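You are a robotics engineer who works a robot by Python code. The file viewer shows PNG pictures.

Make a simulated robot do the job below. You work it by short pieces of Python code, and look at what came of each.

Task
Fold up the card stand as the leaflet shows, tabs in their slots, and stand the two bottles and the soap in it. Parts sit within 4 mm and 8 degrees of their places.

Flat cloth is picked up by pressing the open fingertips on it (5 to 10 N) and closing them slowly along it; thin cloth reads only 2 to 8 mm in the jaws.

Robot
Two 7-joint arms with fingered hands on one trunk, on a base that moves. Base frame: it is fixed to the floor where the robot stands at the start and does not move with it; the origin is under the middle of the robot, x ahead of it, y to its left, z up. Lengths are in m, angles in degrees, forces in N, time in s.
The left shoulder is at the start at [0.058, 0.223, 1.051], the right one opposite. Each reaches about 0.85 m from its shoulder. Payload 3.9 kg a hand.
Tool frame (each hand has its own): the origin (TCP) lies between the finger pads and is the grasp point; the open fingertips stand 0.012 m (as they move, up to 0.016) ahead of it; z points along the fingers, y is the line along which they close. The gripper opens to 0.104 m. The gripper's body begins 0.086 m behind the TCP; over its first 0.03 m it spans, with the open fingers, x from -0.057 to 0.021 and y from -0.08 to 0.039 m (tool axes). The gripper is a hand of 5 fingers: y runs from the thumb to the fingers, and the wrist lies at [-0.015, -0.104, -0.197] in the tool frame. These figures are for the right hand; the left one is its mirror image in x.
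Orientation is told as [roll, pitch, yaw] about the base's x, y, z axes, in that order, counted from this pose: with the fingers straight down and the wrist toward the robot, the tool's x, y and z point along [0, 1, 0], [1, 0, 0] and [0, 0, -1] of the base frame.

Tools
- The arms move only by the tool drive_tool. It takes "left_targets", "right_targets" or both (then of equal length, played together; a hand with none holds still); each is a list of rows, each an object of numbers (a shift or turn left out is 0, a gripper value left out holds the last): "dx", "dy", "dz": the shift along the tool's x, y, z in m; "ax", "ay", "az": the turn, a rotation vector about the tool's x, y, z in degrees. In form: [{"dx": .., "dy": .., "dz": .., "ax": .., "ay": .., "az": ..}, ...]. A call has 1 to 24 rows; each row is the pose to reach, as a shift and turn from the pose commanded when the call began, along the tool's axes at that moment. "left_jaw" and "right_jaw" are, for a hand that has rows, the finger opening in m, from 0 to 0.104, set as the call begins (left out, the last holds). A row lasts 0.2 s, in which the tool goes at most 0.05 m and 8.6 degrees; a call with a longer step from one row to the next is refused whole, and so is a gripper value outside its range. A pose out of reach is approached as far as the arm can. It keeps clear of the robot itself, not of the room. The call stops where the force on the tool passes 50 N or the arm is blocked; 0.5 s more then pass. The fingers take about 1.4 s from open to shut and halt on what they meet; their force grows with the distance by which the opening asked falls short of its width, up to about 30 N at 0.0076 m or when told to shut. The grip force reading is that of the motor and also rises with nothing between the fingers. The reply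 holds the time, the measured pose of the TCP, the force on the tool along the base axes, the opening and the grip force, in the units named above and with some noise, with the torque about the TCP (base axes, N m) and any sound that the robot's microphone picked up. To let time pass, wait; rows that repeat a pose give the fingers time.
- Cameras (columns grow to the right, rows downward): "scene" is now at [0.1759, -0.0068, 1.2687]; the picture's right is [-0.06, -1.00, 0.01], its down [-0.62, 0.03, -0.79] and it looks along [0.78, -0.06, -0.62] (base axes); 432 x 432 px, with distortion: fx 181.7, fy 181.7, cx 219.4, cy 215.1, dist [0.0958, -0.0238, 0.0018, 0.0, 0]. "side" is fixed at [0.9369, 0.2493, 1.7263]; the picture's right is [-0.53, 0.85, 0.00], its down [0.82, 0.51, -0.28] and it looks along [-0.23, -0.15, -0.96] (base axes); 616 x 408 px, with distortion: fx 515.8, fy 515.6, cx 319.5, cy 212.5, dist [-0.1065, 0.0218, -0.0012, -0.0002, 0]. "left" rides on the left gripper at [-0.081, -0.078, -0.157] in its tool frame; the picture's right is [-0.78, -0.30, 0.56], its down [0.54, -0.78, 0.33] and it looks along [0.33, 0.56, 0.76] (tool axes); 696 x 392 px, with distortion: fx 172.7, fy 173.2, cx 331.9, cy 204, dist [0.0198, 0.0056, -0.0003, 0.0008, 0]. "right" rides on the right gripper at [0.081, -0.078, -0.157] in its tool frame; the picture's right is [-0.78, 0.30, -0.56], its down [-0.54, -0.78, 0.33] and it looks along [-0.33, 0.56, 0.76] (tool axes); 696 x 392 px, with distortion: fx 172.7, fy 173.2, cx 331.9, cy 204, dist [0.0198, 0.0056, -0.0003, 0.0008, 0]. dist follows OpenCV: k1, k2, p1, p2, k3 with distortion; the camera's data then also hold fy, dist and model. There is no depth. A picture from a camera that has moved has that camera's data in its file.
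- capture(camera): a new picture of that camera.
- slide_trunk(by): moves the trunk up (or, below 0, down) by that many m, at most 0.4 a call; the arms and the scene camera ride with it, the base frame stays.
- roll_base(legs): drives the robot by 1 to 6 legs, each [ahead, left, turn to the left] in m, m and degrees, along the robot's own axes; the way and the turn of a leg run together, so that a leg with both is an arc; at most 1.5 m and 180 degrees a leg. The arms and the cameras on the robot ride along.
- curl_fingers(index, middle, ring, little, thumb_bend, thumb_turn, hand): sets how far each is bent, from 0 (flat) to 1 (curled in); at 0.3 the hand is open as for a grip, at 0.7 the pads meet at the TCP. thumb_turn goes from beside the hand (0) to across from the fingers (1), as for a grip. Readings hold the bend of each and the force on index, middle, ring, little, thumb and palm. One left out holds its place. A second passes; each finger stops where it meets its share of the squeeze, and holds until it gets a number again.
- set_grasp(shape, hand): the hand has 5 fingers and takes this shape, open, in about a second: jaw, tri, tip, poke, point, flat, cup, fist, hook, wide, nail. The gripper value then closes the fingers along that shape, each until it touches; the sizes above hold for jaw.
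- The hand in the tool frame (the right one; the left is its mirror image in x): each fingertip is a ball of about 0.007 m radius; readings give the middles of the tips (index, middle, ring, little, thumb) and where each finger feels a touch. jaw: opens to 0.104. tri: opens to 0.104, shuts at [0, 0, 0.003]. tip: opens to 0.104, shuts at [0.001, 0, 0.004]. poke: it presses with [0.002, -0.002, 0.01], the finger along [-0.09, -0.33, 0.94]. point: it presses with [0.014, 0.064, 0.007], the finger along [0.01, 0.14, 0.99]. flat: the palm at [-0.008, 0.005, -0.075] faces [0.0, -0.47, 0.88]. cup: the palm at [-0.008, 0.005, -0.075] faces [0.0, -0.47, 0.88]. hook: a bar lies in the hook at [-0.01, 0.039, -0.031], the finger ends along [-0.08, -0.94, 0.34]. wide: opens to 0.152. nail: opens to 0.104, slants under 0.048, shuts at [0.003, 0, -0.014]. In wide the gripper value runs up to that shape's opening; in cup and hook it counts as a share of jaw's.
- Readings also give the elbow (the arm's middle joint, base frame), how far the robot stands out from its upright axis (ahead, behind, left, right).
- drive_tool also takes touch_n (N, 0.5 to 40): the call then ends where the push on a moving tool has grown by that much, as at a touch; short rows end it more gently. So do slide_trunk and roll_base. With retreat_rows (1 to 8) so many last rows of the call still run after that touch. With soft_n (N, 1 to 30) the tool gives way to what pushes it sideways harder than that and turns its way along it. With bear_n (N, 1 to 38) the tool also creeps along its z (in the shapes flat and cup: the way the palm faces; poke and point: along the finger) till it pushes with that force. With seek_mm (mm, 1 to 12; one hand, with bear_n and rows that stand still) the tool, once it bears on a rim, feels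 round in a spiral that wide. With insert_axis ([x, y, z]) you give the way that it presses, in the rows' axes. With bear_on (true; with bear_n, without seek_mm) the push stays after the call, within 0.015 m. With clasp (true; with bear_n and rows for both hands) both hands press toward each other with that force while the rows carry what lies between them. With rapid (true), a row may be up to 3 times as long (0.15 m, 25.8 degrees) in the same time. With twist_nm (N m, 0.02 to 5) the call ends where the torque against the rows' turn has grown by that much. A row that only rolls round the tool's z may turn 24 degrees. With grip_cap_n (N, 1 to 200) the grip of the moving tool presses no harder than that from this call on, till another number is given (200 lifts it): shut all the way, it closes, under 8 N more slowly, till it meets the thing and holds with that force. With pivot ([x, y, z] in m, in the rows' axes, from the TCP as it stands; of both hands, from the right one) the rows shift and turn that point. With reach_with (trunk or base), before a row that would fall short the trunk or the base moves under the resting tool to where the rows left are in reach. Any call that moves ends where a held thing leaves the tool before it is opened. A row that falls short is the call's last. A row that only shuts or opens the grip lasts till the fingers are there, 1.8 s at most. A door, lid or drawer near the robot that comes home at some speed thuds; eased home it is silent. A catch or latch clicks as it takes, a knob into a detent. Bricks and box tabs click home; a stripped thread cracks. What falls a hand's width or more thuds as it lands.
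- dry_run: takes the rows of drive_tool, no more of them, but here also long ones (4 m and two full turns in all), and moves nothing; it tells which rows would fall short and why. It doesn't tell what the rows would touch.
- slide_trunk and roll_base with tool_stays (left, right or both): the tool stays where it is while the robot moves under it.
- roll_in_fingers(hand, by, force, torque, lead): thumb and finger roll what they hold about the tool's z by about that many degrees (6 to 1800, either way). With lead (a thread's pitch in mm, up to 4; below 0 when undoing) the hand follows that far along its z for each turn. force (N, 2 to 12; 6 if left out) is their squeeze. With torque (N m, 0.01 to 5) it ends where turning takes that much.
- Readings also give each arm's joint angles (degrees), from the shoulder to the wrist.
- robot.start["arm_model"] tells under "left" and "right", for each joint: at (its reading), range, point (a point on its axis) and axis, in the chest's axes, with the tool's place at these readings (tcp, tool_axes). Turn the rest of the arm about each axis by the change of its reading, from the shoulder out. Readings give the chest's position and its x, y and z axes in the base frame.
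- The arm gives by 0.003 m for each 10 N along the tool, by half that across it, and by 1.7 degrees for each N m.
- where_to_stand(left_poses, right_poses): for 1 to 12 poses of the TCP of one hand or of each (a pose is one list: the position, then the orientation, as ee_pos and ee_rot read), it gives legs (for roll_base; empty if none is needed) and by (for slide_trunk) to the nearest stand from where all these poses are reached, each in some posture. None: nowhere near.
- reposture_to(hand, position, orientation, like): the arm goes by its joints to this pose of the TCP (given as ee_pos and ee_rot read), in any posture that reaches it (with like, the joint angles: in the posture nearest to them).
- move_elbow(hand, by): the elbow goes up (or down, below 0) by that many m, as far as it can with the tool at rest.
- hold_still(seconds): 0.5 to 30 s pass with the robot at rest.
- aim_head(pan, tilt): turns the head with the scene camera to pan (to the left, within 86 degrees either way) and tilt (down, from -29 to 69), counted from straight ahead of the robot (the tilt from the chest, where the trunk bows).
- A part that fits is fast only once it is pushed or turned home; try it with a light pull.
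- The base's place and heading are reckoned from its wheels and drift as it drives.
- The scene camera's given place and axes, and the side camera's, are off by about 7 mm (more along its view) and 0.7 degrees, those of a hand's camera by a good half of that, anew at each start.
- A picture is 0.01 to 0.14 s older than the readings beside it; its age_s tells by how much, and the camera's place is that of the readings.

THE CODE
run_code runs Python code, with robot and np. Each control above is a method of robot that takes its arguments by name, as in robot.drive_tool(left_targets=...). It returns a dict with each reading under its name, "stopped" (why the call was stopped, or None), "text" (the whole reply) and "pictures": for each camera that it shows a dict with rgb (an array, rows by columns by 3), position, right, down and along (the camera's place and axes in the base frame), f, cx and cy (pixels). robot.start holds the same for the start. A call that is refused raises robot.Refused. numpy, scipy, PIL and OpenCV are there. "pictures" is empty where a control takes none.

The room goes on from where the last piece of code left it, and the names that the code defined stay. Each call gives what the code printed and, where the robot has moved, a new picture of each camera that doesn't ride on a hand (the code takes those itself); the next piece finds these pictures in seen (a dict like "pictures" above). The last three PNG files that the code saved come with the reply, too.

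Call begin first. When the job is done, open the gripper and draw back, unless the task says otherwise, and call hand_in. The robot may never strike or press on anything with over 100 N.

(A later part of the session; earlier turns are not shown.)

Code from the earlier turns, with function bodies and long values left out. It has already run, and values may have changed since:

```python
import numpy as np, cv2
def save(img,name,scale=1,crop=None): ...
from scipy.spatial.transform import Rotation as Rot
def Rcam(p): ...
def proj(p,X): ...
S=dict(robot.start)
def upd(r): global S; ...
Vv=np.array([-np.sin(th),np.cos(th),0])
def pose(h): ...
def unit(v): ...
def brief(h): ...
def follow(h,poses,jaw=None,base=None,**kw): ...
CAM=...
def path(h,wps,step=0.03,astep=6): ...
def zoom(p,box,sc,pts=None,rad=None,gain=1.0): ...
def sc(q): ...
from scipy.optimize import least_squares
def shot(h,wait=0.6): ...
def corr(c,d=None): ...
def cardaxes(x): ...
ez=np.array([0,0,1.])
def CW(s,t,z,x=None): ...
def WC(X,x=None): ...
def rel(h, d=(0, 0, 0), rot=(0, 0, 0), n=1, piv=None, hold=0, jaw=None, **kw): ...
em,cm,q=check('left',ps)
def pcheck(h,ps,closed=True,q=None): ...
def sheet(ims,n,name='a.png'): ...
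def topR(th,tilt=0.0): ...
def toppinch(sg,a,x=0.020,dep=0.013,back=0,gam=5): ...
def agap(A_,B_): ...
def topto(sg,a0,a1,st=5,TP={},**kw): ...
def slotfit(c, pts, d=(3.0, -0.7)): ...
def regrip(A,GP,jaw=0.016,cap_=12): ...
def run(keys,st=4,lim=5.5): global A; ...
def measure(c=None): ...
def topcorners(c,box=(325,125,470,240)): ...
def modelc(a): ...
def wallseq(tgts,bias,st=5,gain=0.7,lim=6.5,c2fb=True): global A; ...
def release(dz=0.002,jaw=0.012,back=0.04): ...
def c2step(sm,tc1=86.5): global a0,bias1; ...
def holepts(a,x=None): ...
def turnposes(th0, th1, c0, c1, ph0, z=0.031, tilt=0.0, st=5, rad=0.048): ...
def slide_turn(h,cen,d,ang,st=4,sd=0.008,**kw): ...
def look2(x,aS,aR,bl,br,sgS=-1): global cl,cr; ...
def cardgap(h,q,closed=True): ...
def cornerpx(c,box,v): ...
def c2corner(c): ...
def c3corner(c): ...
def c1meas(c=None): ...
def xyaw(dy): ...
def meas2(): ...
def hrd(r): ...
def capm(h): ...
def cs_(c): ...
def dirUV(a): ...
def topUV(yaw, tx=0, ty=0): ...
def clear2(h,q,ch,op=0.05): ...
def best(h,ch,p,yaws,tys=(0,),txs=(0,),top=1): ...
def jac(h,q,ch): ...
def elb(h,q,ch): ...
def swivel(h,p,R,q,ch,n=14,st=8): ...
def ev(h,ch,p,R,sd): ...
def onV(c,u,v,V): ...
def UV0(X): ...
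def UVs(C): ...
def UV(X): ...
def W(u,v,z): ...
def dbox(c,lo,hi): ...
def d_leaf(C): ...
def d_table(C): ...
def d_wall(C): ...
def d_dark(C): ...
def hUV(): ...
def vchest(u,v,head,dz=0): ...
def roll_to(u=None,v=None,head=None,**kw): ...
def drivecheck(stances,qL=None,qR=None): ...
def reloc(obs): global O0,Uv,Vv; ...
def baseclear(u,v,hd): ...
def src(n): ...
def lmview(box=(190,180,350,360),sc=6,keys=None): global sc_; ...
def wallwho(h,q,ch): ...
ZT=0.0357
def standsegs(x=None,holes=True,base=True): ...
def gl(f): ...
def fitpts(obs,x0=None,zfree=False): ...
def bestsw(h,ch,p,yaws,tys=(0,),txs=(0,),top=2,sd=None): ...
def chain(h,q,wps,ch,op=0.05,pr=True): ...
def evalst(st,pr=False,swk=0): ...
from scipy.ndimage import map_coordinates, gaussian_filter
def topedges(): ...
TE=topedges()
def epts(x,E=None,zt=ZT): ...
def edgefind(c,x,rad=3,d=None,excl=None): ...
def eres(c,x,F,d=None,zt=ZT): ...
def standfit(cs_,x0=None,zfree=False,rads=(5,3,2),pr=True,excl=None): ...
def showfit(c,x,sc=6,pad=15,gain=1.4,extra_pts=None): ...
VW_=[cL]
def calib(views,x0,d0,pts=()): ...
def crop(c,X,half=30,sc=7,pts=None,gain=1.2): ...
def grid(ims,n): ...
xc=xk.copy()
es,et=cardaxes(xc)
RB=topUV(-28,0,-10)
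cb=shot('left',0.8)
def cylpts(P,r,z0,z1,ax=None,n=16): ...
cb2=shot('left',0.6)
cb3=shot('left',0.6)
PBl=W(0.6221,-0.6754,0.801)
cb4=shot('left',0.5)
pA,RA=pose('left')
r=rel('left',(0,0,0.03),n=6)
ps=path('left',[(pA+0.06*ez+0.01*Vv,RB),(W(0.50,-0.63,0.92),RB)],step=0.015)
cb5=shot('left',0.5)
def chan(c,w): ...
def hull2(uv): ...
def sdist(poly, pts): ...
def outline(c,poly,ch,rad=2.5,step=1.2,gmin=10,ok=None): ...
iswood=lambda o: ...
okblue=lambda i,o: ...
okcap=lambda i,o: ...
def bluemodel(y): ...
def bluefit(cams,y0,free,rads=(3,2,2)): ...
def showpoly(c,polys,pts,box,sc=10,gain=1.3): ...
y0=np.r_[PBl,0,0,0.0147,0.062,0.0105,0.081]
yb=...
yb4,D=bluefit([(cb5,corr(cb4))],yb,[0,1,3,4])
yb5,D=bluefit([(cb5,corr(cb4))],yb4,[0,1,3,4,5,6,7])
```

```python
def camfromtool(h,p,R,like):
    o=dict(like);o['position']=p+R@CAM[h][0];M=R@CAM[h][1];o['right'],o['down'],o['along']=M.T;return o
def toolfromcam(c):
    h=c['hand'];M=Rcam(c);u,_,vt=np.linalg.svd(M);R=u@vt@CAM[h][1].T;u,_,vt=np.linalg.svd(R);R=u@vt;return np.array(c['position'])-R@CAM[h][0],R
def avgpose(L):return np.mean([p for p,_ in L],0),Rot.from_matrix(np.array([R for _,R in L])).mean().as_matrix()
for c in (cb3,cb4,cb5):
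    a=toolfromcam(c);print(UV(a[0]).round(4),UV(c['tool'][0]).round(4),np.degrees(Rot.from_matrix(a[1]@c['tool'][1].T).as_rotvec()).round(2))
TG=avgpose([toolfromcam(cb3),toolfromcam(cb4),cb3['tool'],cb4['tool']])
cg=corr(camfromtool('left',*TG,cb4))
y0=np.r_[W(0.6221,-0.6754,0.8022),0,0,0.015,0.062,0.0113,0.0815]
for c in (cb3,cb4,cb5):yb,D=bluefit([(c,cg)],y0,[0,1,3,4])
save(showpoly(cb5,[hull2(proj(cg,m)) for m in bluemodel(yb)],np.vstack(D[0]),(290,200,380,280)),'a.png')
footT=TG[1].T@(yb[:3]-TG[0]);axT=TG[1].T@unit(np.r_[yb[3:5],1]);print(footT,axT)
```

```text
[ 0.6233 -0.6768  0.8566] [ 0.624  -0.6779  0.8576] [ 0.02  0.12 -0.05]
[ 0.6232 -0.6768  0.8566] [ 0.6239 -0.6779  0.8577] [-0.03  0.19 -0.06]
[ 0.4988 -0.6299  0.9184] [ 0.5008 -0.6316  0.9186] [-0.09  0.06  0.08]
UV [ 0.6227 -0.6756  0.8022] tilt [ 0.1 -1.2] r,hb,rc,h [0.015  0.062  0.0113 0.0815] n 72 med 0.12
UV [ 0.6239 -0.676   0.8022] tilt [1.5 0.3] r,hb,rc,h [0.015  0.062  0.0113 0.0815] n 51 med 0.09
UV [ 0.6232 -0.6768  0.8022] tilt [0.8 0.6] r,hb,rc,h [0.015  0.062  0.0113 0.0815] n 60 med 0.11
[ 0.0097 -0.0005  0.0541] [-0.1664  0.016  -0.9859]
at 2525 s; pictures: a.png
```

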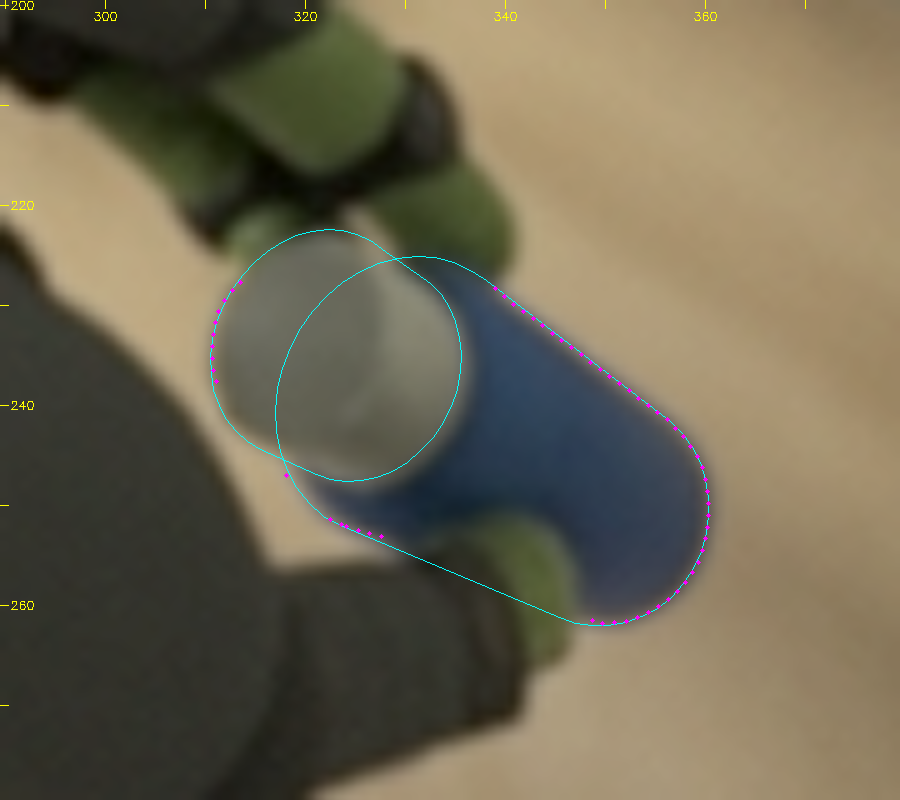

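```python
allL=VW_+[cb,cb2,cb3,cb4,cb5]
pp_=np.array([c['tool'][1].T@(np.array(c['position'])-c['tool'][0]) for c in allL]);print(pp_.mean(0).round(4),pp_.std(0).round(4))
Rm_=Rot.from_matrix(np.array([c['tool'][1].T@Rcam(c) for c in allL])).mean().as_matrix()
CAM['left']=(pp_.mean(0),Rm_)
TG=avgpose([toolfromcam(cb3),toolfromcam(cb4),cb3['tool'],cb4['tool']]);cg=corr(camfromtool('left',*TG,cb4))
yb3,_=bluefit([(cb3,cg)],y0,[0,1,3,4]);yb,D=bluefit([(cb5,cg)],y0,[0,1,3,4])
footT=TG[1].T@(yb[:3]-TG[0]);axT=TG[1].T@unit(np.r_[yb[3:5]-yb3[3:5],1]);print(footT,axT)
def upright(R,axT):
    a=R@axT;w=np.cross(a,ez);return Rot.from_rotvec(w/max(np.linalg.norm(w),1e-9)*np.arccos(a@ez)).as_matrix()@R
qn=np.array(S['left_joint angles'])
for yw in (-28,-15,0):
    R=upright(topUV(yw,0,-10),axT);print(yw)
    _=chain('left',qn,[(CW(-.048,0,ZT+0.015)-R@footT,R),(CW(-.048,0,0)-R@footT,R)],None,op=0.04)
```

```text
[-0.0822 -0.0781 -0.1564] [0.0007 0.0007 0.001 ]
UV [ 0.6215 -0.6751  0.8022] tilt [ 0.1 -1.2] r,hb,rc,h [0.015  0.062  0.0113 0.0815] n 73 med 0.13
UV [ 0.6221 -0.6763  0.8022] tilt [0.8 0.5] r,hb,rc,h [0.015  0.062  0.0113 0.0815] n 58 med 0.13
[ 0.0096 -0.0028  0.0546] [-0.1487  0.0235 -0.9886]
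-28
[ 0.364 -0.616  0.91 ] 0.0 [ 57.  82. -92. 133.  24. -83. 130.] [0.052 0.097 0.069 0.221] elb [ 0.51 -0.35  1.22]
[ 0.364 -0.616  0.86 ] 0.0 [ 52.  77. -96. 126.  17. -80. 135.] [0.027 0.046 0.078 0.221] elb [ 0.5  -0.37  1.2 ]
-15
[ 0.364 -0.616  0.91 ] 0.0 [ 58.  77. -91. 131.  30. -94. 140.] [0.06  0.097 0.055 0.216] elb [ 0.5  -0.38  1.21]
[ 0.364 -0.616  0.86 ] 0.0 [ 53.  72. -95. 125.  24. -89. 144.] [0.035 0.046 0.055 0.217] elb [ 0.49 -0.39  1.19]
0
[ 0.364 -0.616  0.91 ] 0.0001 [  59.   71.  -89.  127.   38. -103.  152.] [0.063 0.097 0.03  0.222] elb [ 0.49 -0.4   1.19]
[ 0.364 -0.616  0.86 ] 0.0 [ 54.  68. -93. 121.  33. -98. 155.] [0.046 0.046 0.03  0.222] elb [ 0.48 -0.41  1.17]
at 2525 s; pictures: none, as the robot has not moved
```

```python
RI=upright(topUV(-15,0,-10),axT)
pI=CW(-.048,0,ZT+0.015)-RI@footT
follow('left',path('left',[(pI+0.008*ez,RI)],step=0.015,astep=4));brief('left')
qn=np.array(S['left_joint angles'])
for k,qq in swivel('left',*pose('left'),qn,None,n=4,st=12):print(k,qq.round(),clear2('left',qq,None).round(3),UV(elb('left',qq,None)).round(3))
```

```text
left t 2527.5 UV [ 0.3631 -0.6153  0.9183] rot [-8.7, -1.3, 39.4] F [-0.1, 0.2, -0.4] w 0.0187 ff 6.3 [5.1, 1.4, 0.1, 0.0, 6.5, 0.1] q [56.3, 77.6, -88.2, 131.8, 30.0, -94.1, 138.8] elb [ 0.4978 -0.3765  1.21  ] stop None
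-4 [  88.   75. -123.  132.   33.  -90.  146.] [0.08  0.105 0.056 0.218] [ 0.497 -0.396  1.244]
-3 [  80.   76. -114.  132.   32.  -91.  144.] [0.075 0.105 0.056 0.218] [ 0.498 -0.389  1.234]
-2 [  72.   77. -106.  132.   32.  -92.  142.] [0.071 0.105 0.056 0.218] [ 0.499 -0.383  1.225]
-1 [ 64.  77. -97. 132.  31. -93. 140.] [0.067 0.105 0.056 0.217] [ 0.499 -0.378  1.217]
0 [ 56.  78. -88. 132.  30. -94. 139.] [0.062 0.105 0.057 0.217] [ 0.5   -0.372  1.209]
1 [ 48.  77. -79. 132.  29. -95. 137.] [0.057 0.105 0.056 0.217] [ 0.499 -0.368  1.2  ]
2 [ 40.  77. -71. 132.  28. -96. 135.] [0.051 0.105 0.056 0.217] [ 0.498 -0.363  1.192]
3 [ 33.  76. -62. 132.  27. -97. 133.] [0.044 0.105 0.056 0.217] [ 0.497 -0.357  1.182]
4 [ 25.  75. -53. 132.  26. -98. 131.] [0.037 0.105 0.056 0.216] [ 0.495 -0.351  1.171]
at 2527 s; pictures: scene, side
```

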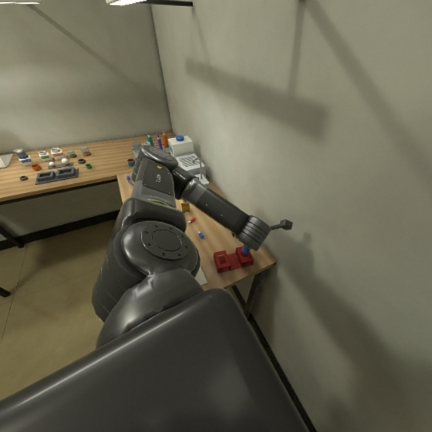

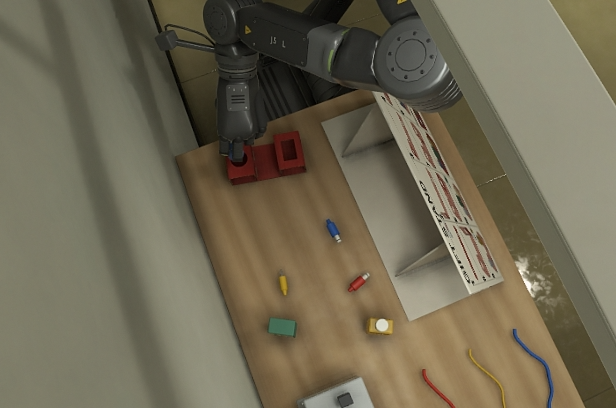

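```python
upd(robot.move_elbow(hand='left',by=0.03));brief('left')
def cam2cam(X,ca,cb_):  # point given in frame where camera is ca -> frame where camera is cb_
    return np.array(cb_['position'])+(np.array(X)-np.array(ca['position']))@Rcam(ca)@Rcam(cb_).T
def measblue(refit=True,show=True,wait=0.8):
    global yb,cm,xm
    cm=shot('left',wait);cc=corr(cm)
    if refit:yb,D=bluefit([(cm,cg)],yb,[0,1,3,4],rads=(2,2))
    B_,C_=[cam2cam(m,cg,cc) for m in bluemodel(yb)];hb=hull2(proj(cc,np.vstack([B_,C_])))
    ex=lambda uv:sdist(hb,uv[None])[0]<3
    xm=standfit(cm,xc,rads=(4,2.5,2),excl=ex);xz=standfit(cm,xm,zfree=True,rads=(2,),excl=ex)
    ft=cam2cam(yb[:3],cg,cc);tp=cam2cam(yb[:3]+unit(np.r_[yb[3:5]-yb3[3:5],1])*0.1,cg,cc)
    o1=WC(ft,xm)-[-.048,0,ZT];o2=WC(ft,xz)-[-.048,0,ZT];print('foot-hole mm (s,t,z)',(o1*1000).round(1),'zfree',(o2*1000).round(1),'tilt s,t',np.degrees((WC(tp,xm)-WC(ft,xm))[:2]/0.1).round(1),'ff',S['left_finger forces'],'F',S['left_mean force'])
    if show:save(showfit(cm,xm,8,12,1.5,B_[:40]),'a.png')
    return o1,o2
o1,o2=measblue()
```

```text
left t 2528.8 UV [ 0.363  -0.6152  0.9178] rot [-8.6, -1.2, 39.5] F [0.7, 0.1, -0.1] w 0.0186 ff 5.5 [5.2, 1.4, 0.0, 0.1, 6.5, 0.0] q [85.3, 76.5, -118.9, 132.6, 33.5, -91.1, 144.1] elb [ 0.499  -0.3952  1.233 ] stop None
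UV [ 0.6203 -0.6751  0.8022] tilt [3.1 0.5] r,hb,rc,h [0.015  0.062  0.0113 0.0815] n 66 med 0.19
stand UV [ 0.371  -0.5669  0.8042] yaw 79.2 n 71 med 0.39
stand UV [ 0.3708 -0.5672  0.805 ] yaw 79.18 n 71 med 0.4
foot-hole mm (s,t,z) [-0.1  3.2 22.5] zfree [ 0.2  3.1 21.7] tilt s,t [-1.1 -2.1] ff [5.3, 1.4, 0.0, 0.1, 6.4, 0.0] F [-0.13, 0.18, -0.52]
at 2530 s; pictures: scene, side, a.png
```

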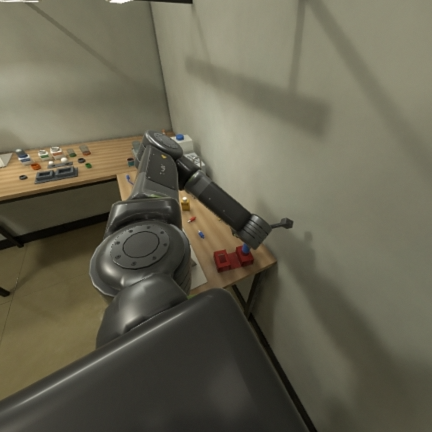

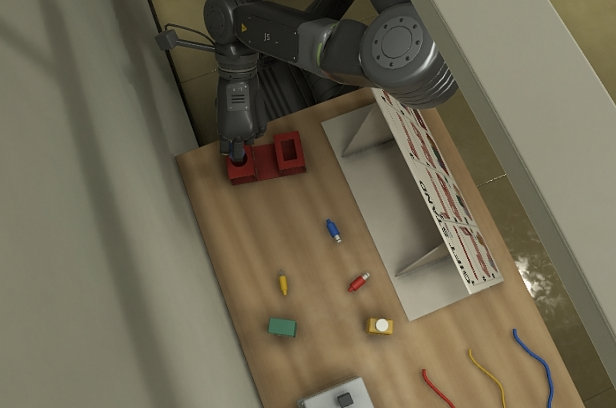

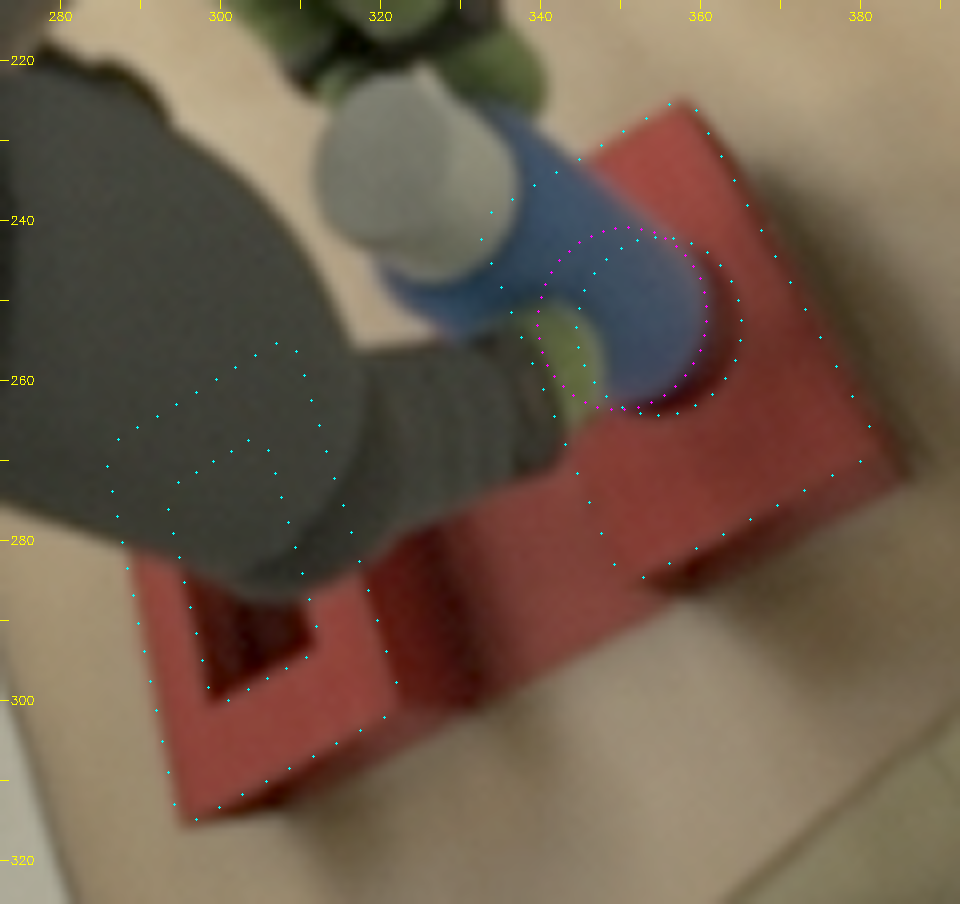

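```python
def bluefit2(c,y,wch=(-0.45,0,1),rads=(2,1.5)):
    y=np.array(y,float)
    okb=lambda i,o:i[2]>i[0]+10 and (o[0]>o[1]+15)
    for rad in rads:
        B_,C_=bluemodel(y);hB=hull2(proj(cg,B_))
        d0=outline(c,hB,chan(c,wch),rad,ok=lambda i,o:i[2]>i[0]+10 and o[0]>1.6*o[1])
        d1=outline(c,hB,chan(c,(-1,0,1)),rad,ok=lambda i,o:i[2]>i[0]+10 and iswood(o))
        d2=outline(c,hull2(proj(cg,C_)),chan(c,[-1,0,1]),rad,gmin=6,ok=okcap);d0=np.vstack([d0,d1])
        def res(z):
            yy=y.copy();yy[[0,1,3,4]]=z;B_,C_=bluemodel(yy);return np.r_[sdist(hull2(proj(cg,B_)),d0),sdist(hull2(proj(cg,C_)),d2)]
        o=least_squares(res,y[[0,1,3,4]],x_scale=[.001,.001,.02,.02],loss='cauchy',f_scale=0.4,jac='3-point');y[[0,1,3,4]]=o.x
    print('in hand',UV(y[:3]).round(4),'tilt',np.degrees(y[3:5]).round(1),'n',len(o.fun),'med',np.median(np.abs(o.fun)).round(2));return y
yb0,_=bluefit([(cb5,cg)],y0,[0,1,3,4]);yb=bluefit2(cm,yb0)
def localfit(c,x,groups,wh=1.0):
    F=c['F'];F=F[np.isin(TE[F[:,0].astype(int),4],groups)];w=np.where(np.abs(TE[F[:,0].astype(int),4])==2,wh,1.)
    def mk(y):z=x.copy();z[:2]+=y[:2];return z
    o=least_squares(lambda y:eres(c,mk(y),F)*w,[0,0.],x_scale=.001,loss='cauchy',f_scale=0.5);return mk(o.x)
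def measblue(refit=True,show=True,wait=0.8):
    global yb,cm,xm
    cm=shot('left',wait);cc=corr(cm)
    if refit:yb=bluefit2(cm,yb)
    B_,C_=[cam2cam(m,cg,cc) for m in bluemodel(yb)];hb=hull2(proj(cc,np.vstack([B_,C_])))
    ex=lambda uv:sdist(hb,uv[None])[0]<2.5
    xm=standfit(cm,xc,rads=(4,2.5,2),excl=ex);xl_=localfit(cm,xm,[-1,-2],1.5)
    ft=cam2cam(yb[:3],cg,cc);tp=cam2cam(yb[:3]+unit(np.r_[yb[3:5]-yb3[3:5],1])*0.1,cg,cc)
    o1=WC(ft,xm)-[-.048,0,ZT];o2=WC(ft,xl_)-[-.048,0,ZT];print('foot-hole mm (s,t,z)',(o1*1000).round(1),'local',(o2*1000).round(1),'tilt s,t',np.degrees((WC(tp,xm)-WC(ft,xm))[:2]/0.1).round(1),'ff',S['left_finger forces'],'F',S['left_mean force'])
    if show:save(showfit(cm,xl_,8,12,1.5,B_[:40]),'a.png')
    return o2
o=measblue(show=False)
r=rel('left',-o[0]*es-o[1]*et+(0.006-o[2])*ez,n=4,hold=1)
o=measblue()
```

```text
UV [ 0.6221 -0.6763  0.8022] tilt [0.8 0.5] r,hb,rc,h [0.015  0.062  0.0113 0.0815] n 58 med 0.13
in hand [ 0.6207 -0.6757  0.8022] tilt [2.5 0.4] n 66 med 0.1
in hand [ 0.6209 -0.6755  0.8022] tilt [2.3 0.4] n 62 med 0.13
stand UV [ 0.3711 -0.5671  0.8042] yaw 79.25 n 69 med 0.29
foot-hole mm (s,t,z) [-0.1  2.6 22.5] local [ 0.1  2.7 22.5] tilt s,t [-0.8 -1.4] ff [5.2, 1.3, 0.0, 0.0, 6.4, 0.0] F [-0.03, -0.28, -0.6]
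in hand [ 0.621  -0.6757  0.8022] tilt [1.8 0.4] n 53 med 0.09
stand UV [ 0.3734 -0.5667  0.8042] yaw 79.1 n 55 med 0.29
foot-hole mm (s,t,z) [-1.6 -0.2  7.7] local [-0.5 -0.1  7.7] tilt s,t [-0.4 -0.9] ff [5.2, 1.3, 0.0, 0.1, 6.3, 0.0] F [0.08, 0.25, -0.27]
at 2533 s; pictures: scene, side, a.png
```

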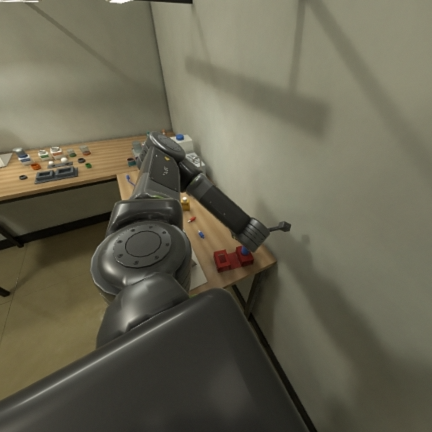

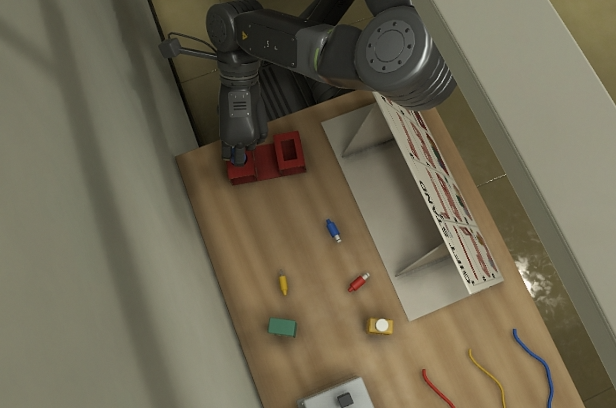

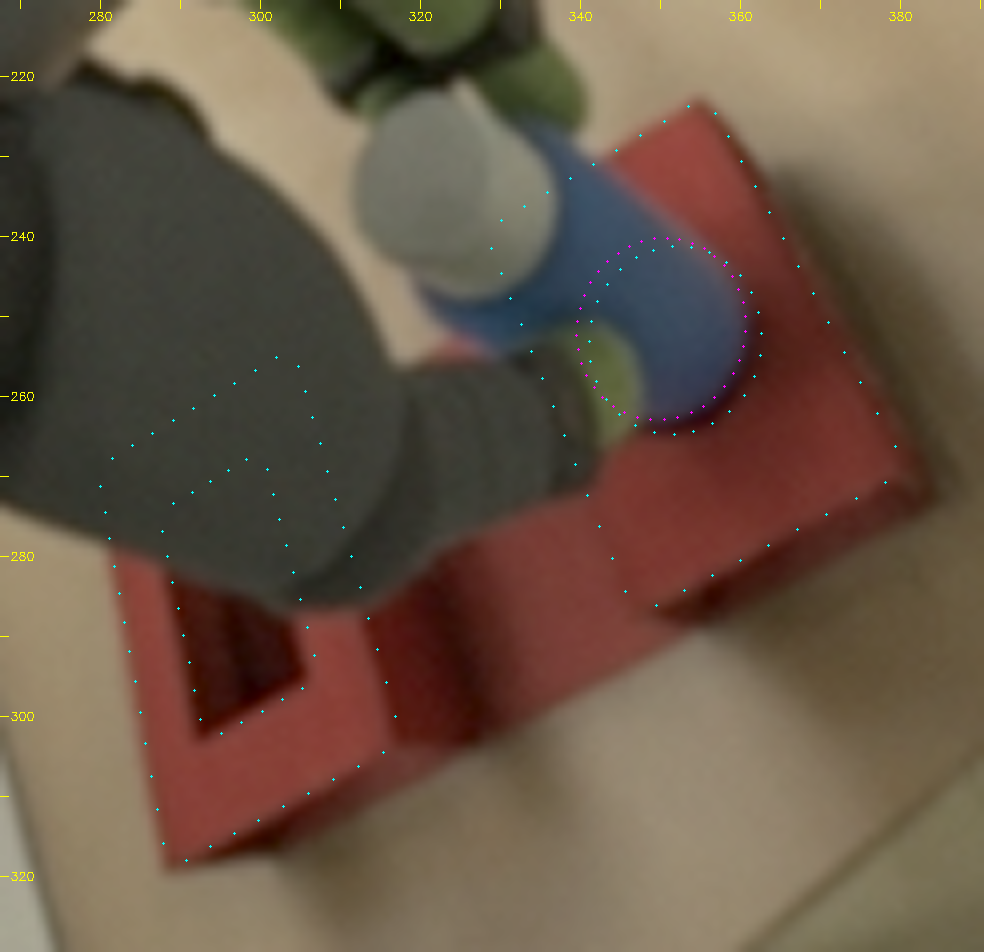

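```python
r=rel('left',0.0003*es+0.0003*et-0.004*ez,n=4,hold=1)
o=measblue();xz=standfit(cm,xm,zfree=True,rads=(2,));print((WC(cam2cam(yb[:3],cg,corr(cm)),localfit(cm,xz,[-1,-2],1.5))-[-.048,0,ZT]).round(4))
```

```text
in hand [ 0.6217 -0.6753  0.8022] tilt [1.7 0.1] n 59 med 0.1
stand UV [ 0.3717 -0.5676  0.8042] yaw 79.0 n 57 med 0.31
foot-hole mm (s,t,z) [ 1.  -0.2  3.2] local [ 2.  -0.2  3.2] tilt s,t [-0.7 -0.6] ff [5.4, 1.3, 0.0, 0.1, 6.5, 0.0] F [0.24, -0.01, -0.55]
stand UV [ 0.3714 -0.5679  0.8051] yaw 78.99 n 63 med 0.37
[ 0.0016 -0.0005  0.0022]
at 2534 s; pictures: scene, side, a.png
```

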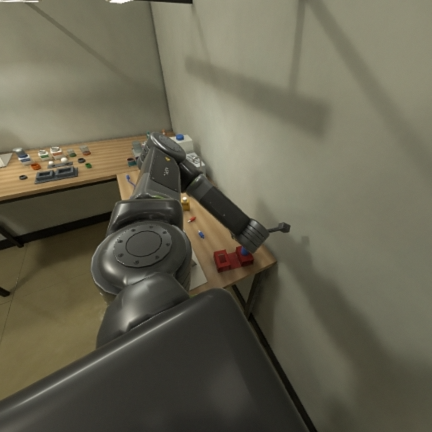

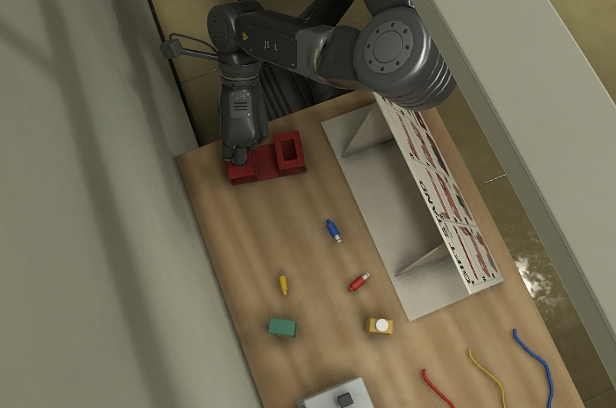

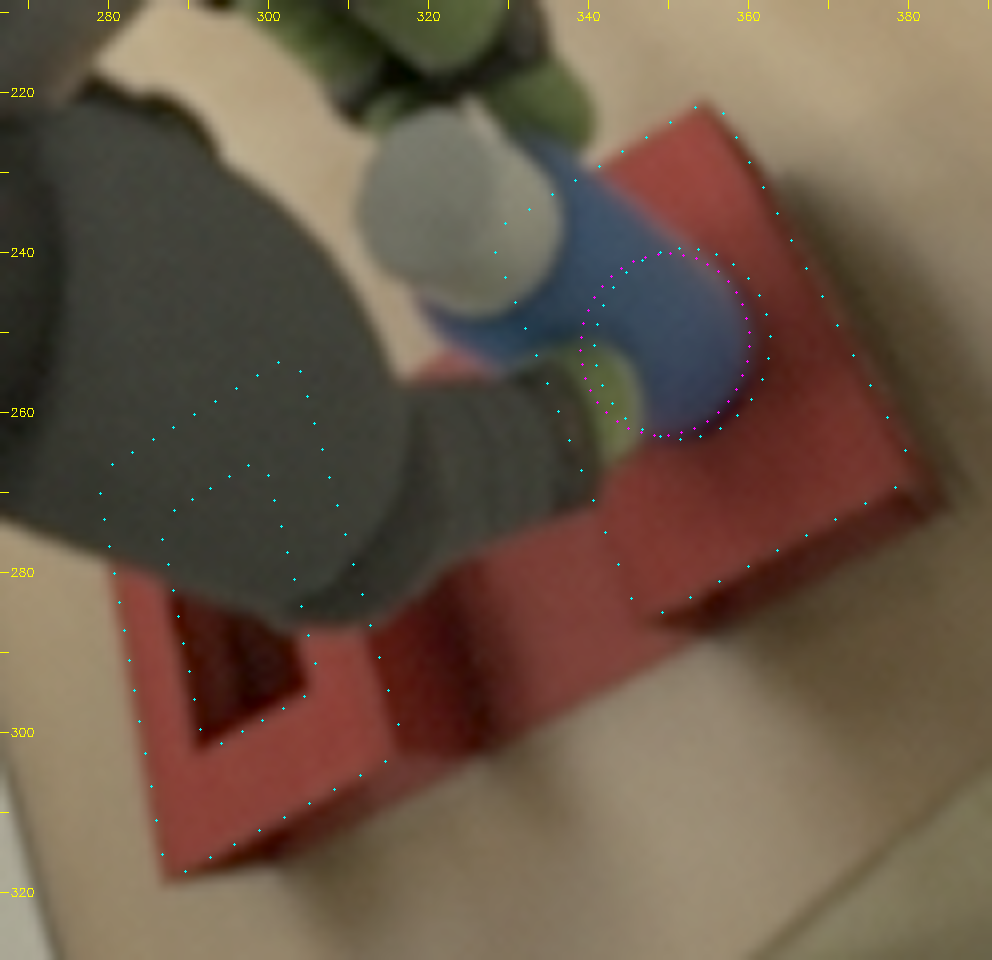

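```python
TE_all=TE.copy();TE=TE_all[~((TE_all[:,4]==-1)&(TE_all[:,2]==-1))]
cc=corr(cm);B_,C_=[cam2cam(m,cg,cc) for m in bluemodel(yb)];hb=hull2(proj(cc,np.vstack([B_,C_])))
x1=standfit(cm,xc,rads=(4,2.5,2),excl=lambda uv:sdist(hb,uv[None])[0]<2.5);ft=cam2cam(yb[:3],cg,cc);print((WC(ft,x1)-[-.048,0,ZT])*1000)
x2=standfit(cm,x1,zfree=True,rads=(2,),excl=lambda uv:sdist(hb,uv[None])[0]<2.5);o=WC(ft,x2)-[-.048,0,ZT];print(o*1000)
save(showfit(cm,x2,8,12,1.5,B_[:40]),'b.png')
```

```text
stand UV [ 0.3719 -0.5667  0.8042] yaw 79.01 n 50 med 0.29
[ 0.1655 -0.1968  3.1604]
stand UV [ 0.372  -0.5665  0.8038] yaw 79.03 n 49 med 0.32
[-0.0518 -0.1019  3.5345]
at 2534 s; pictures: b.png
```

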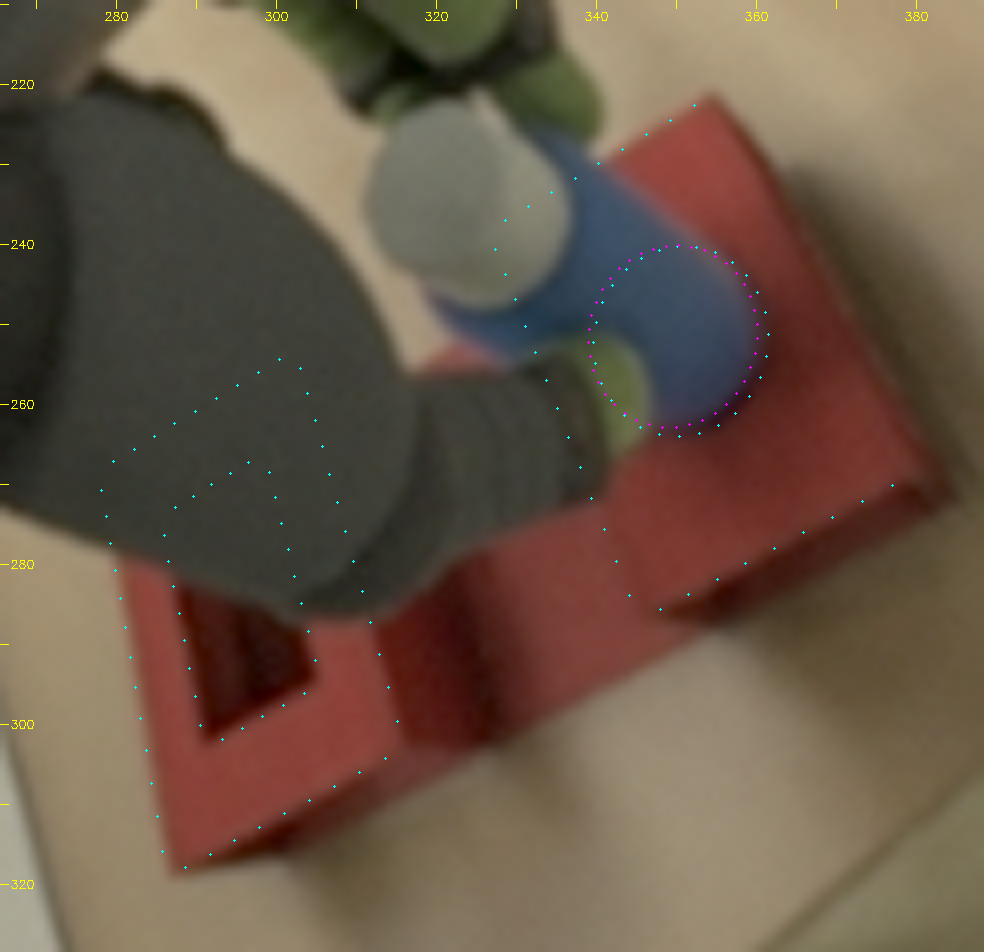

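```python
r=rel('left',-0.008*ez-0.0002*es,n=8,touch_n=2);print(hrd(r));brief('left')
o=measblue(refit=False)
```

```text
[]
left t 2536.3 UV [ 0.3665 -0.6167  0.8901] rot [-8.6, -1.2, 39.5] F [-0.2, -0.2, 0.1] w 0.0186 ff 5.1 [5.4, 1.3, 0.0, 0.0, 6.4, 0.0] q [81.2, 74.5, -119.9, 129.2, 30.2, -88.1, 146.7] elb [ 0.4951 -0.4011  1.2284] stop None
stand UV [ 0.3729 -0.5639  0.8042] yaw 79.13 n 50 med 0.33
foot-hole mm (s,t,z) [-1.3 -0.8 -4.3] local [-138.2   -0.1   -4.3] tilt s,t [-0.6 -0.7] ff [5.4, 1.4, 0.0, 0.0, 6.5, 0.0] F [-0.05, -0.02, -0.24]
at 2537 s; pictures: scene, side, a.png
```

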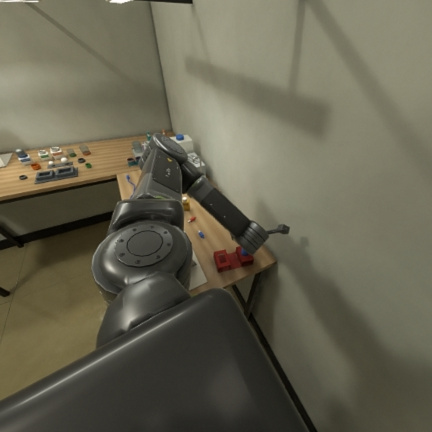

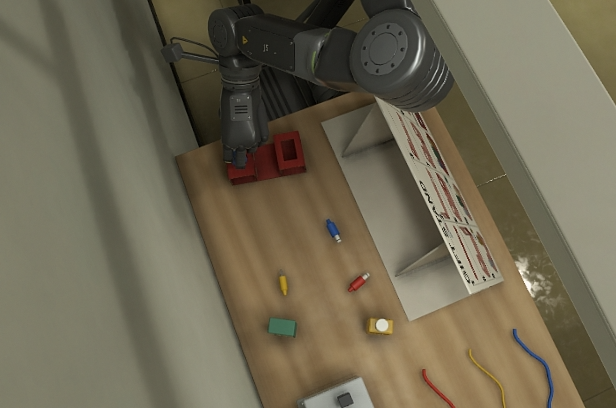

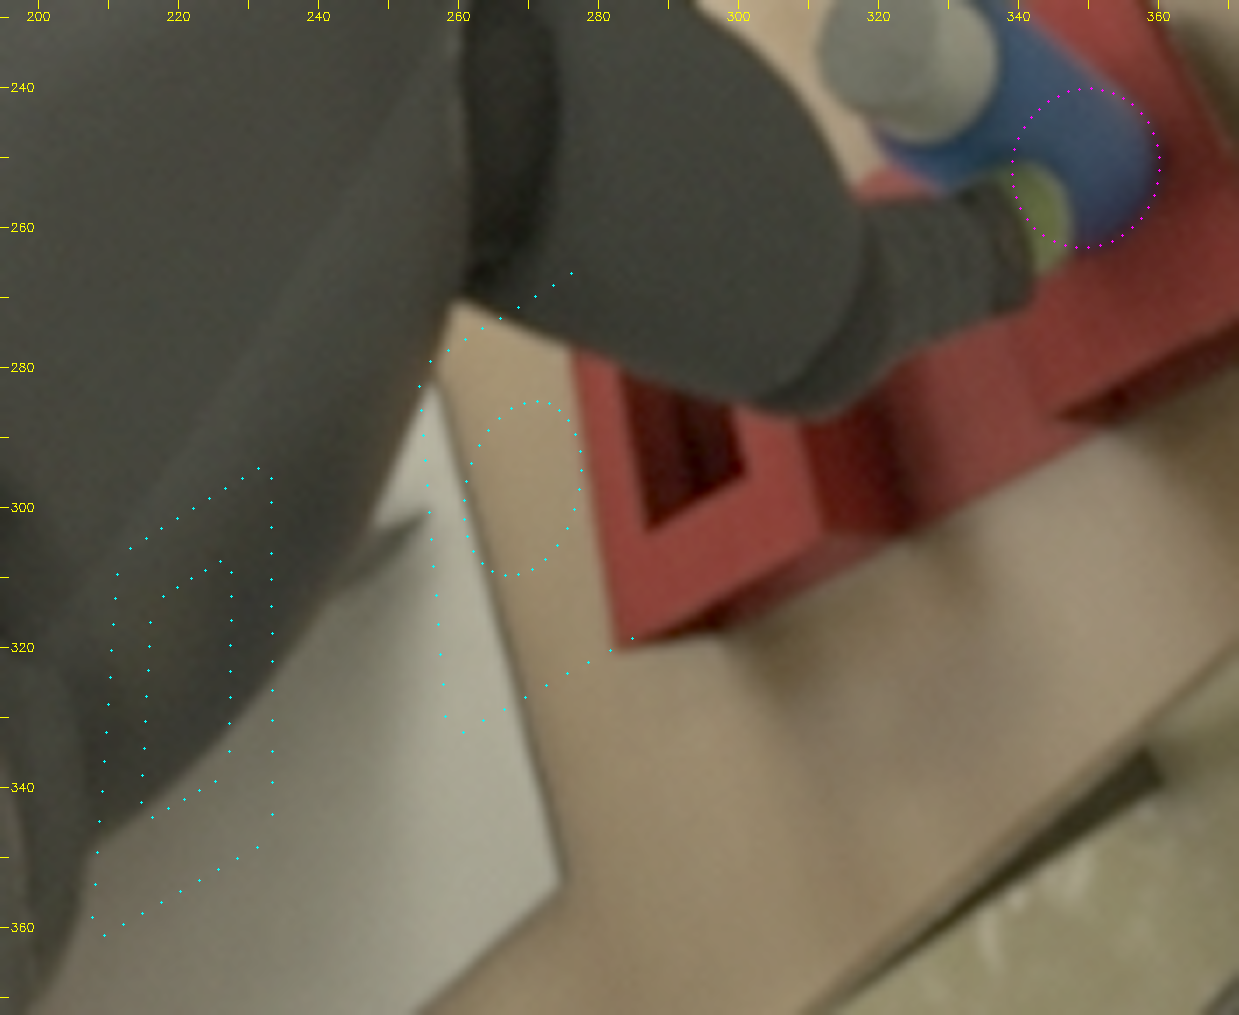

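```python
r=rel('left',-0.024*ez,n=12,touch_n=2);print(hrd(r));brief('left');print(clear2('left',S['left_joint angles'],None,0.03).round(3))
if not r['stopped']:
    r=rel('left',-0.012*ez,n=16,touch_n=1.5);print(hrd(r));brief('left')
cm=shot('left',1.0);print(S['left_mean force']);cc=corr(cm)
x1=standfit(cm,xc,rads=(4,2.5,2));ft=cam2cam(yb[:3],cg,cc);print((WC(ft,x1)-[-.048,0,0])*1000)
save(showfit(cm,x1,7,12,1.5,cam2cam(bluemodel(yb)[1],cg,cc)[40:]),'a.png')
```

```text
[]
left t 2539.8 UV [ 0.3666 -0.616   0.866 ] rot [-8.6, -1.2, 39.5] F [-0.9, -0.3, 0.1] w 0.0186 ff 5.7 [5.4, 1.3, 0.0, 0.1, 6.5, 0.0] q [75.5, 72.5, -118.2, 126.1, 27.5, -86.4, 148.8] elb [ 0.488  -0.4134  1.2189] stop None
[0.054 0.053 0.056 0.221]
STOP stopped in row 12 (left hand): the force on the tool changed by as much as was asked; the commanded pose now lies on the row's line, as far along as the tool got
[]
left t 2542.7 UV [ 0.3665 -0.6157  0.8597] rot [-8.6, -1.2, 39.5] F [-1.2, 0.1, 1.0] w 0.0187 ff 5.9 [5.4, 1.3, 0.0, 0.0, 6.7, 0.0] q [74.5, 72.0, -118.2, 125.3, 26.8, -85.8, 149.5] elb [ 0.4912 -0.4152  1.214 ] stop stopped in row 12 (left hand): the force on the tool changed by as much as was asked; the commanded pose now lies on the row's line, as far along as the tool got
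[-0.28, 0.31, 0.19]
stand UV [ 0.373  -0.5653  0.8042] yaw 79.1 n 47 med 0.28
[-0.7237 -0.7732  0.2756]
at 2544 s; pictures: scene, side, a.png
```

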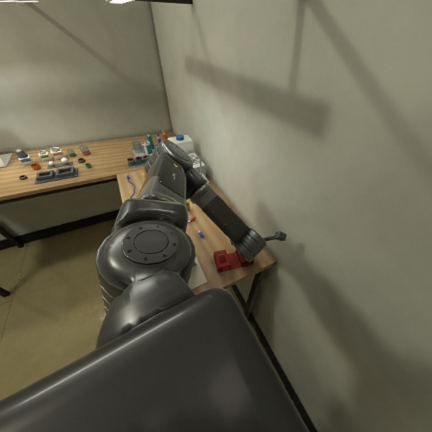

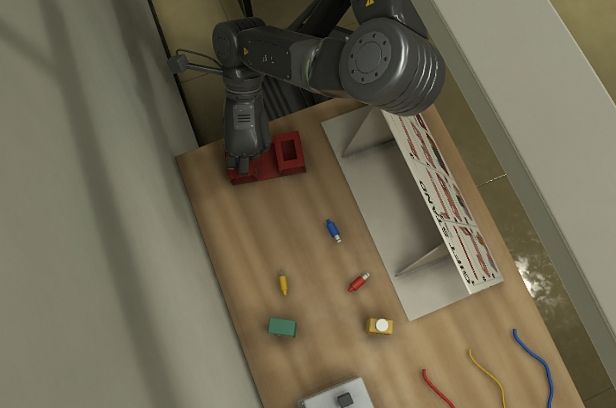

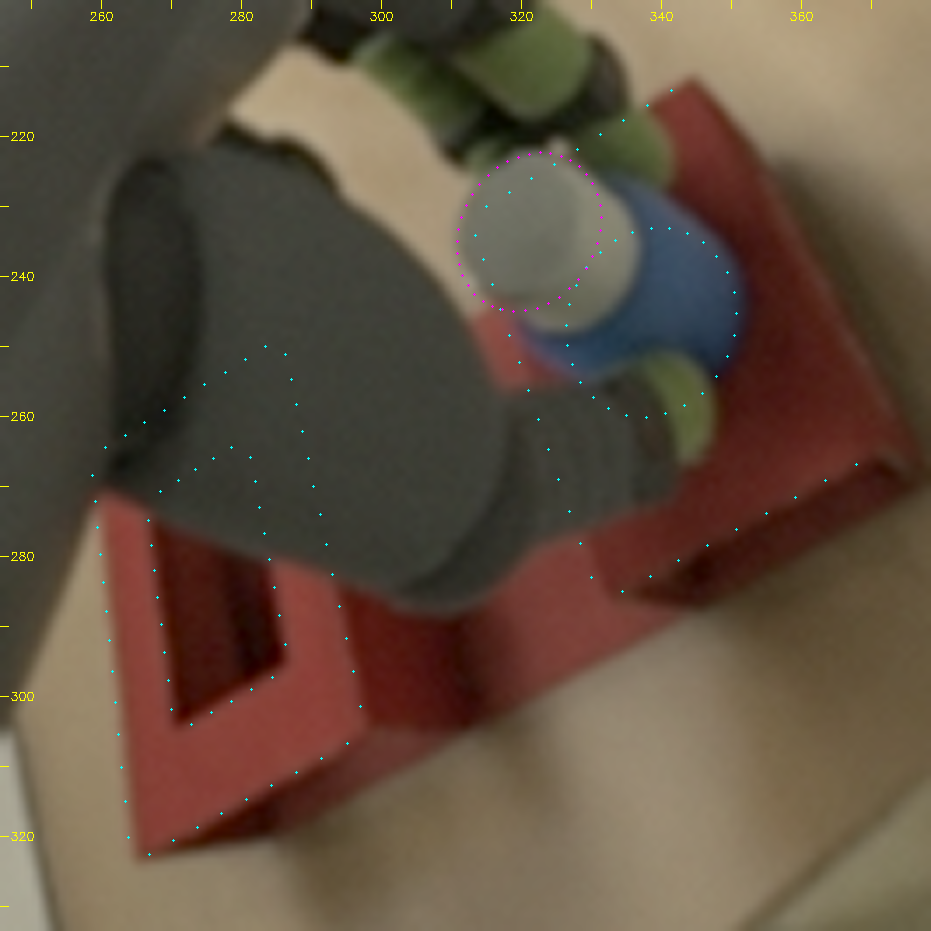

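```python
r=rel('left',n=1,hold=4,jaw=0.052);print(hrd(r));brief('left')
r=rel('left',(0,0,0.06),n=10,touch_n=3);print(hrd(r));brief('left')
cm=shot('left',0.8);cc=corr(cm)
TE=TE_all.copy();x1=standfit(cm,xc,rads=(4,2.5,2))
save(showfit(cm,x1,7,20,1.5,cylpts(CW(-.048,0,0,x1),0.0113,0.0815,0.0815)),'a.png')
```

```text
[]
left t 2545.9 UV [ 0.3664 -0.6156  0.8597] rot [-8.6, -1.2, 39.5] F [-0.2, 0.2, 0.0] w 0.0522 ff 0.1 [0.0, 0.1, 0.0, 0.1, 0.0, 0.0] q [74.5, 71.9, -118.2, 125.3, 26.8, -85.8, 149.5] elb [ 0.4912 -0.4152  1.214 ] stop None
[]
left t 2548.7 UV [ 0.3658 -0.615   0.9193] rot [-8.6, -1.2, 39.5] F [-0.2, 0.1, -1.0] w 0.0522 ff 0.0 [0.1, 0.0, 0.0, 0.1, 0.1, 0.1] q [80.0, 77.5, -113.0, 132.4, 32.8, -91.5, 142.5] elb [ 0.501  -0.3878  1.2312] stop None
stand UV [ 0.3725 -0.5666  0.8042] yaw 79.23 n 59 med 0.23
at 2550 s; pictures: scene, side, a.png
```

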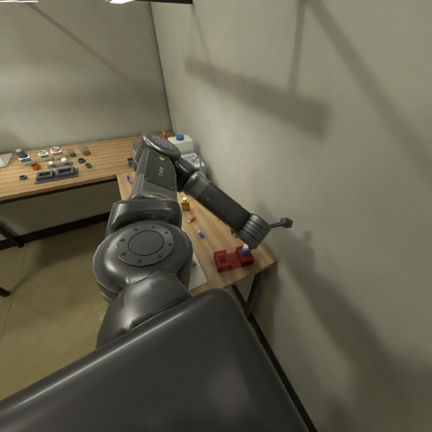

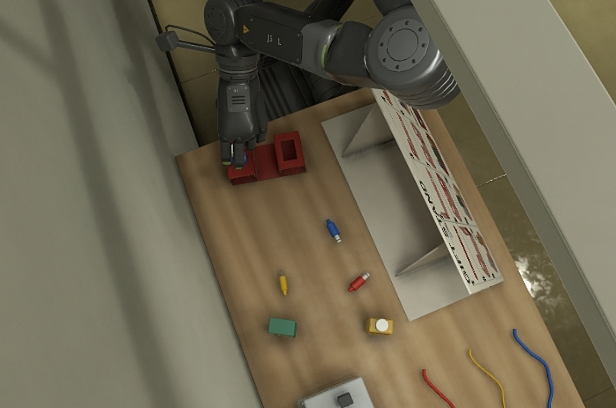

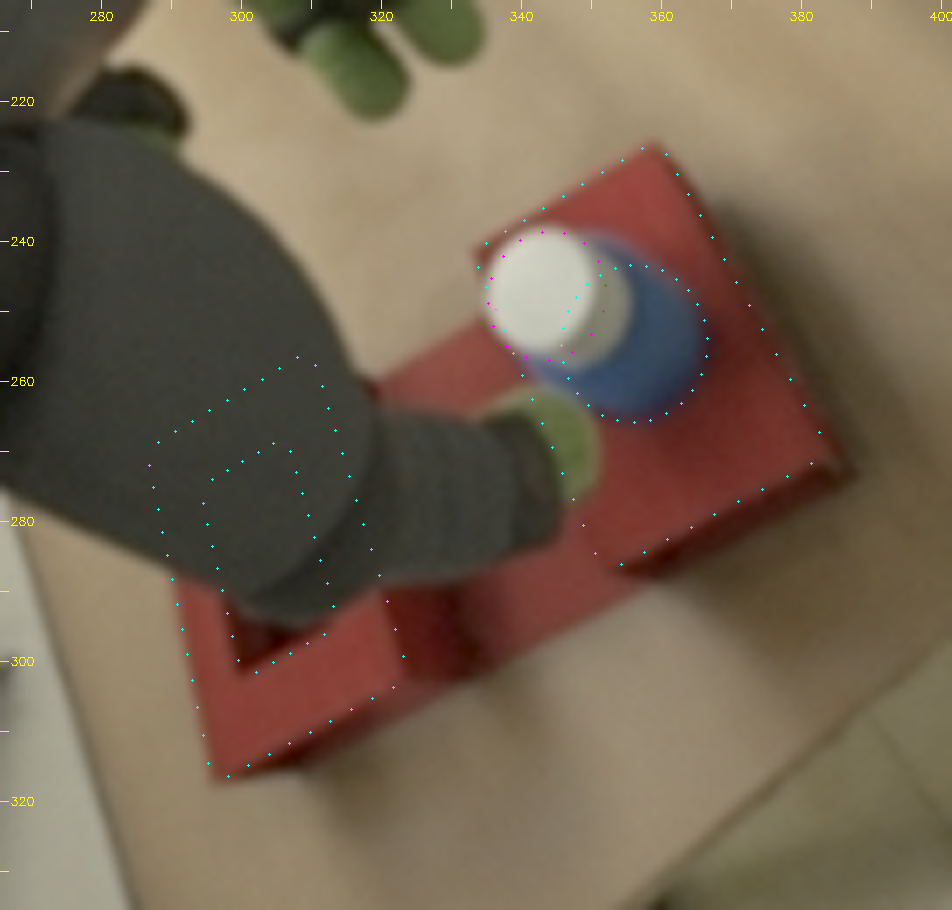

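```python
xc=x1.copy();es,et=cardaxes(xc)
PY=W(0.744,-0.497,0.8022)
save(np.hstack([crop(VW_[4],PY+0.04*ez,25,12,[PY,PY+0.075*ez]),crop(VW_[5],PY+0.04*ez,25,12,[PY,PY+0.075*ez])]),'a.png')
qn=np.array(S['left_joint angles']);pA,RA=pose('left')
wp=[(pA+0.015*ez,RA),(W(0.50,-0.58,0.95),topUV(0)),(W(0.60,-0.53,0.94),topUV(25)),(W(0.67,-0.52,0.93),topUV(50)),(W(0.744,-0.497,0.92),topUV(62)),(W(0.744,-0.497,0.857),topUV(62))]
_=chain('left',qn,wp,None,op=0.06)
```

```text
[ 0.366 -0.615  0.934] 0.0 [  82.   78. -112.  134.   35.  -93.  141.] [0.08  0.121 0.056 0.219] elb [ 0.5  -0.38  1.23]
[ 0.5  -0.58  0.95] 0.0 [  87.   92. -108.  120.   47.  -91.  123.] [0.081 0.124 0.04  0.239] elb [ 0.51 -0.3   1.25]
[ 0.6  -0.53  0.94] 0.0 [  87.   96. -109.  103.   54.  -90.  127.] [0.068 0.127 0.044 0.314] elb [ 0.51 -0.28  1.25]
[ 0.67 -0.52  0.93] 0.0 [  86.   89. -110.   78.   66.  -91.  133.] [0.064 0.08  0.061 0.314] elb [ 0.51 -0.32  1.24]
[ 0.744 -0.497  0.92 ] 0.0001 [  82.   81. -113.   51.   77.  -85.  125.] [0.052 0.035 0.075 0.309] elb [ 0.5  -0.37  1.24]
[ 0.744 -0.497  0.857] 0.0002 [  70.   73. -115.   41.   87.  -75.  125.] [0.039 0.026 0.095 0.3  ] elb [ 0.49 -0.4   1.21]
at 2550 s; pictures: a.png
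```

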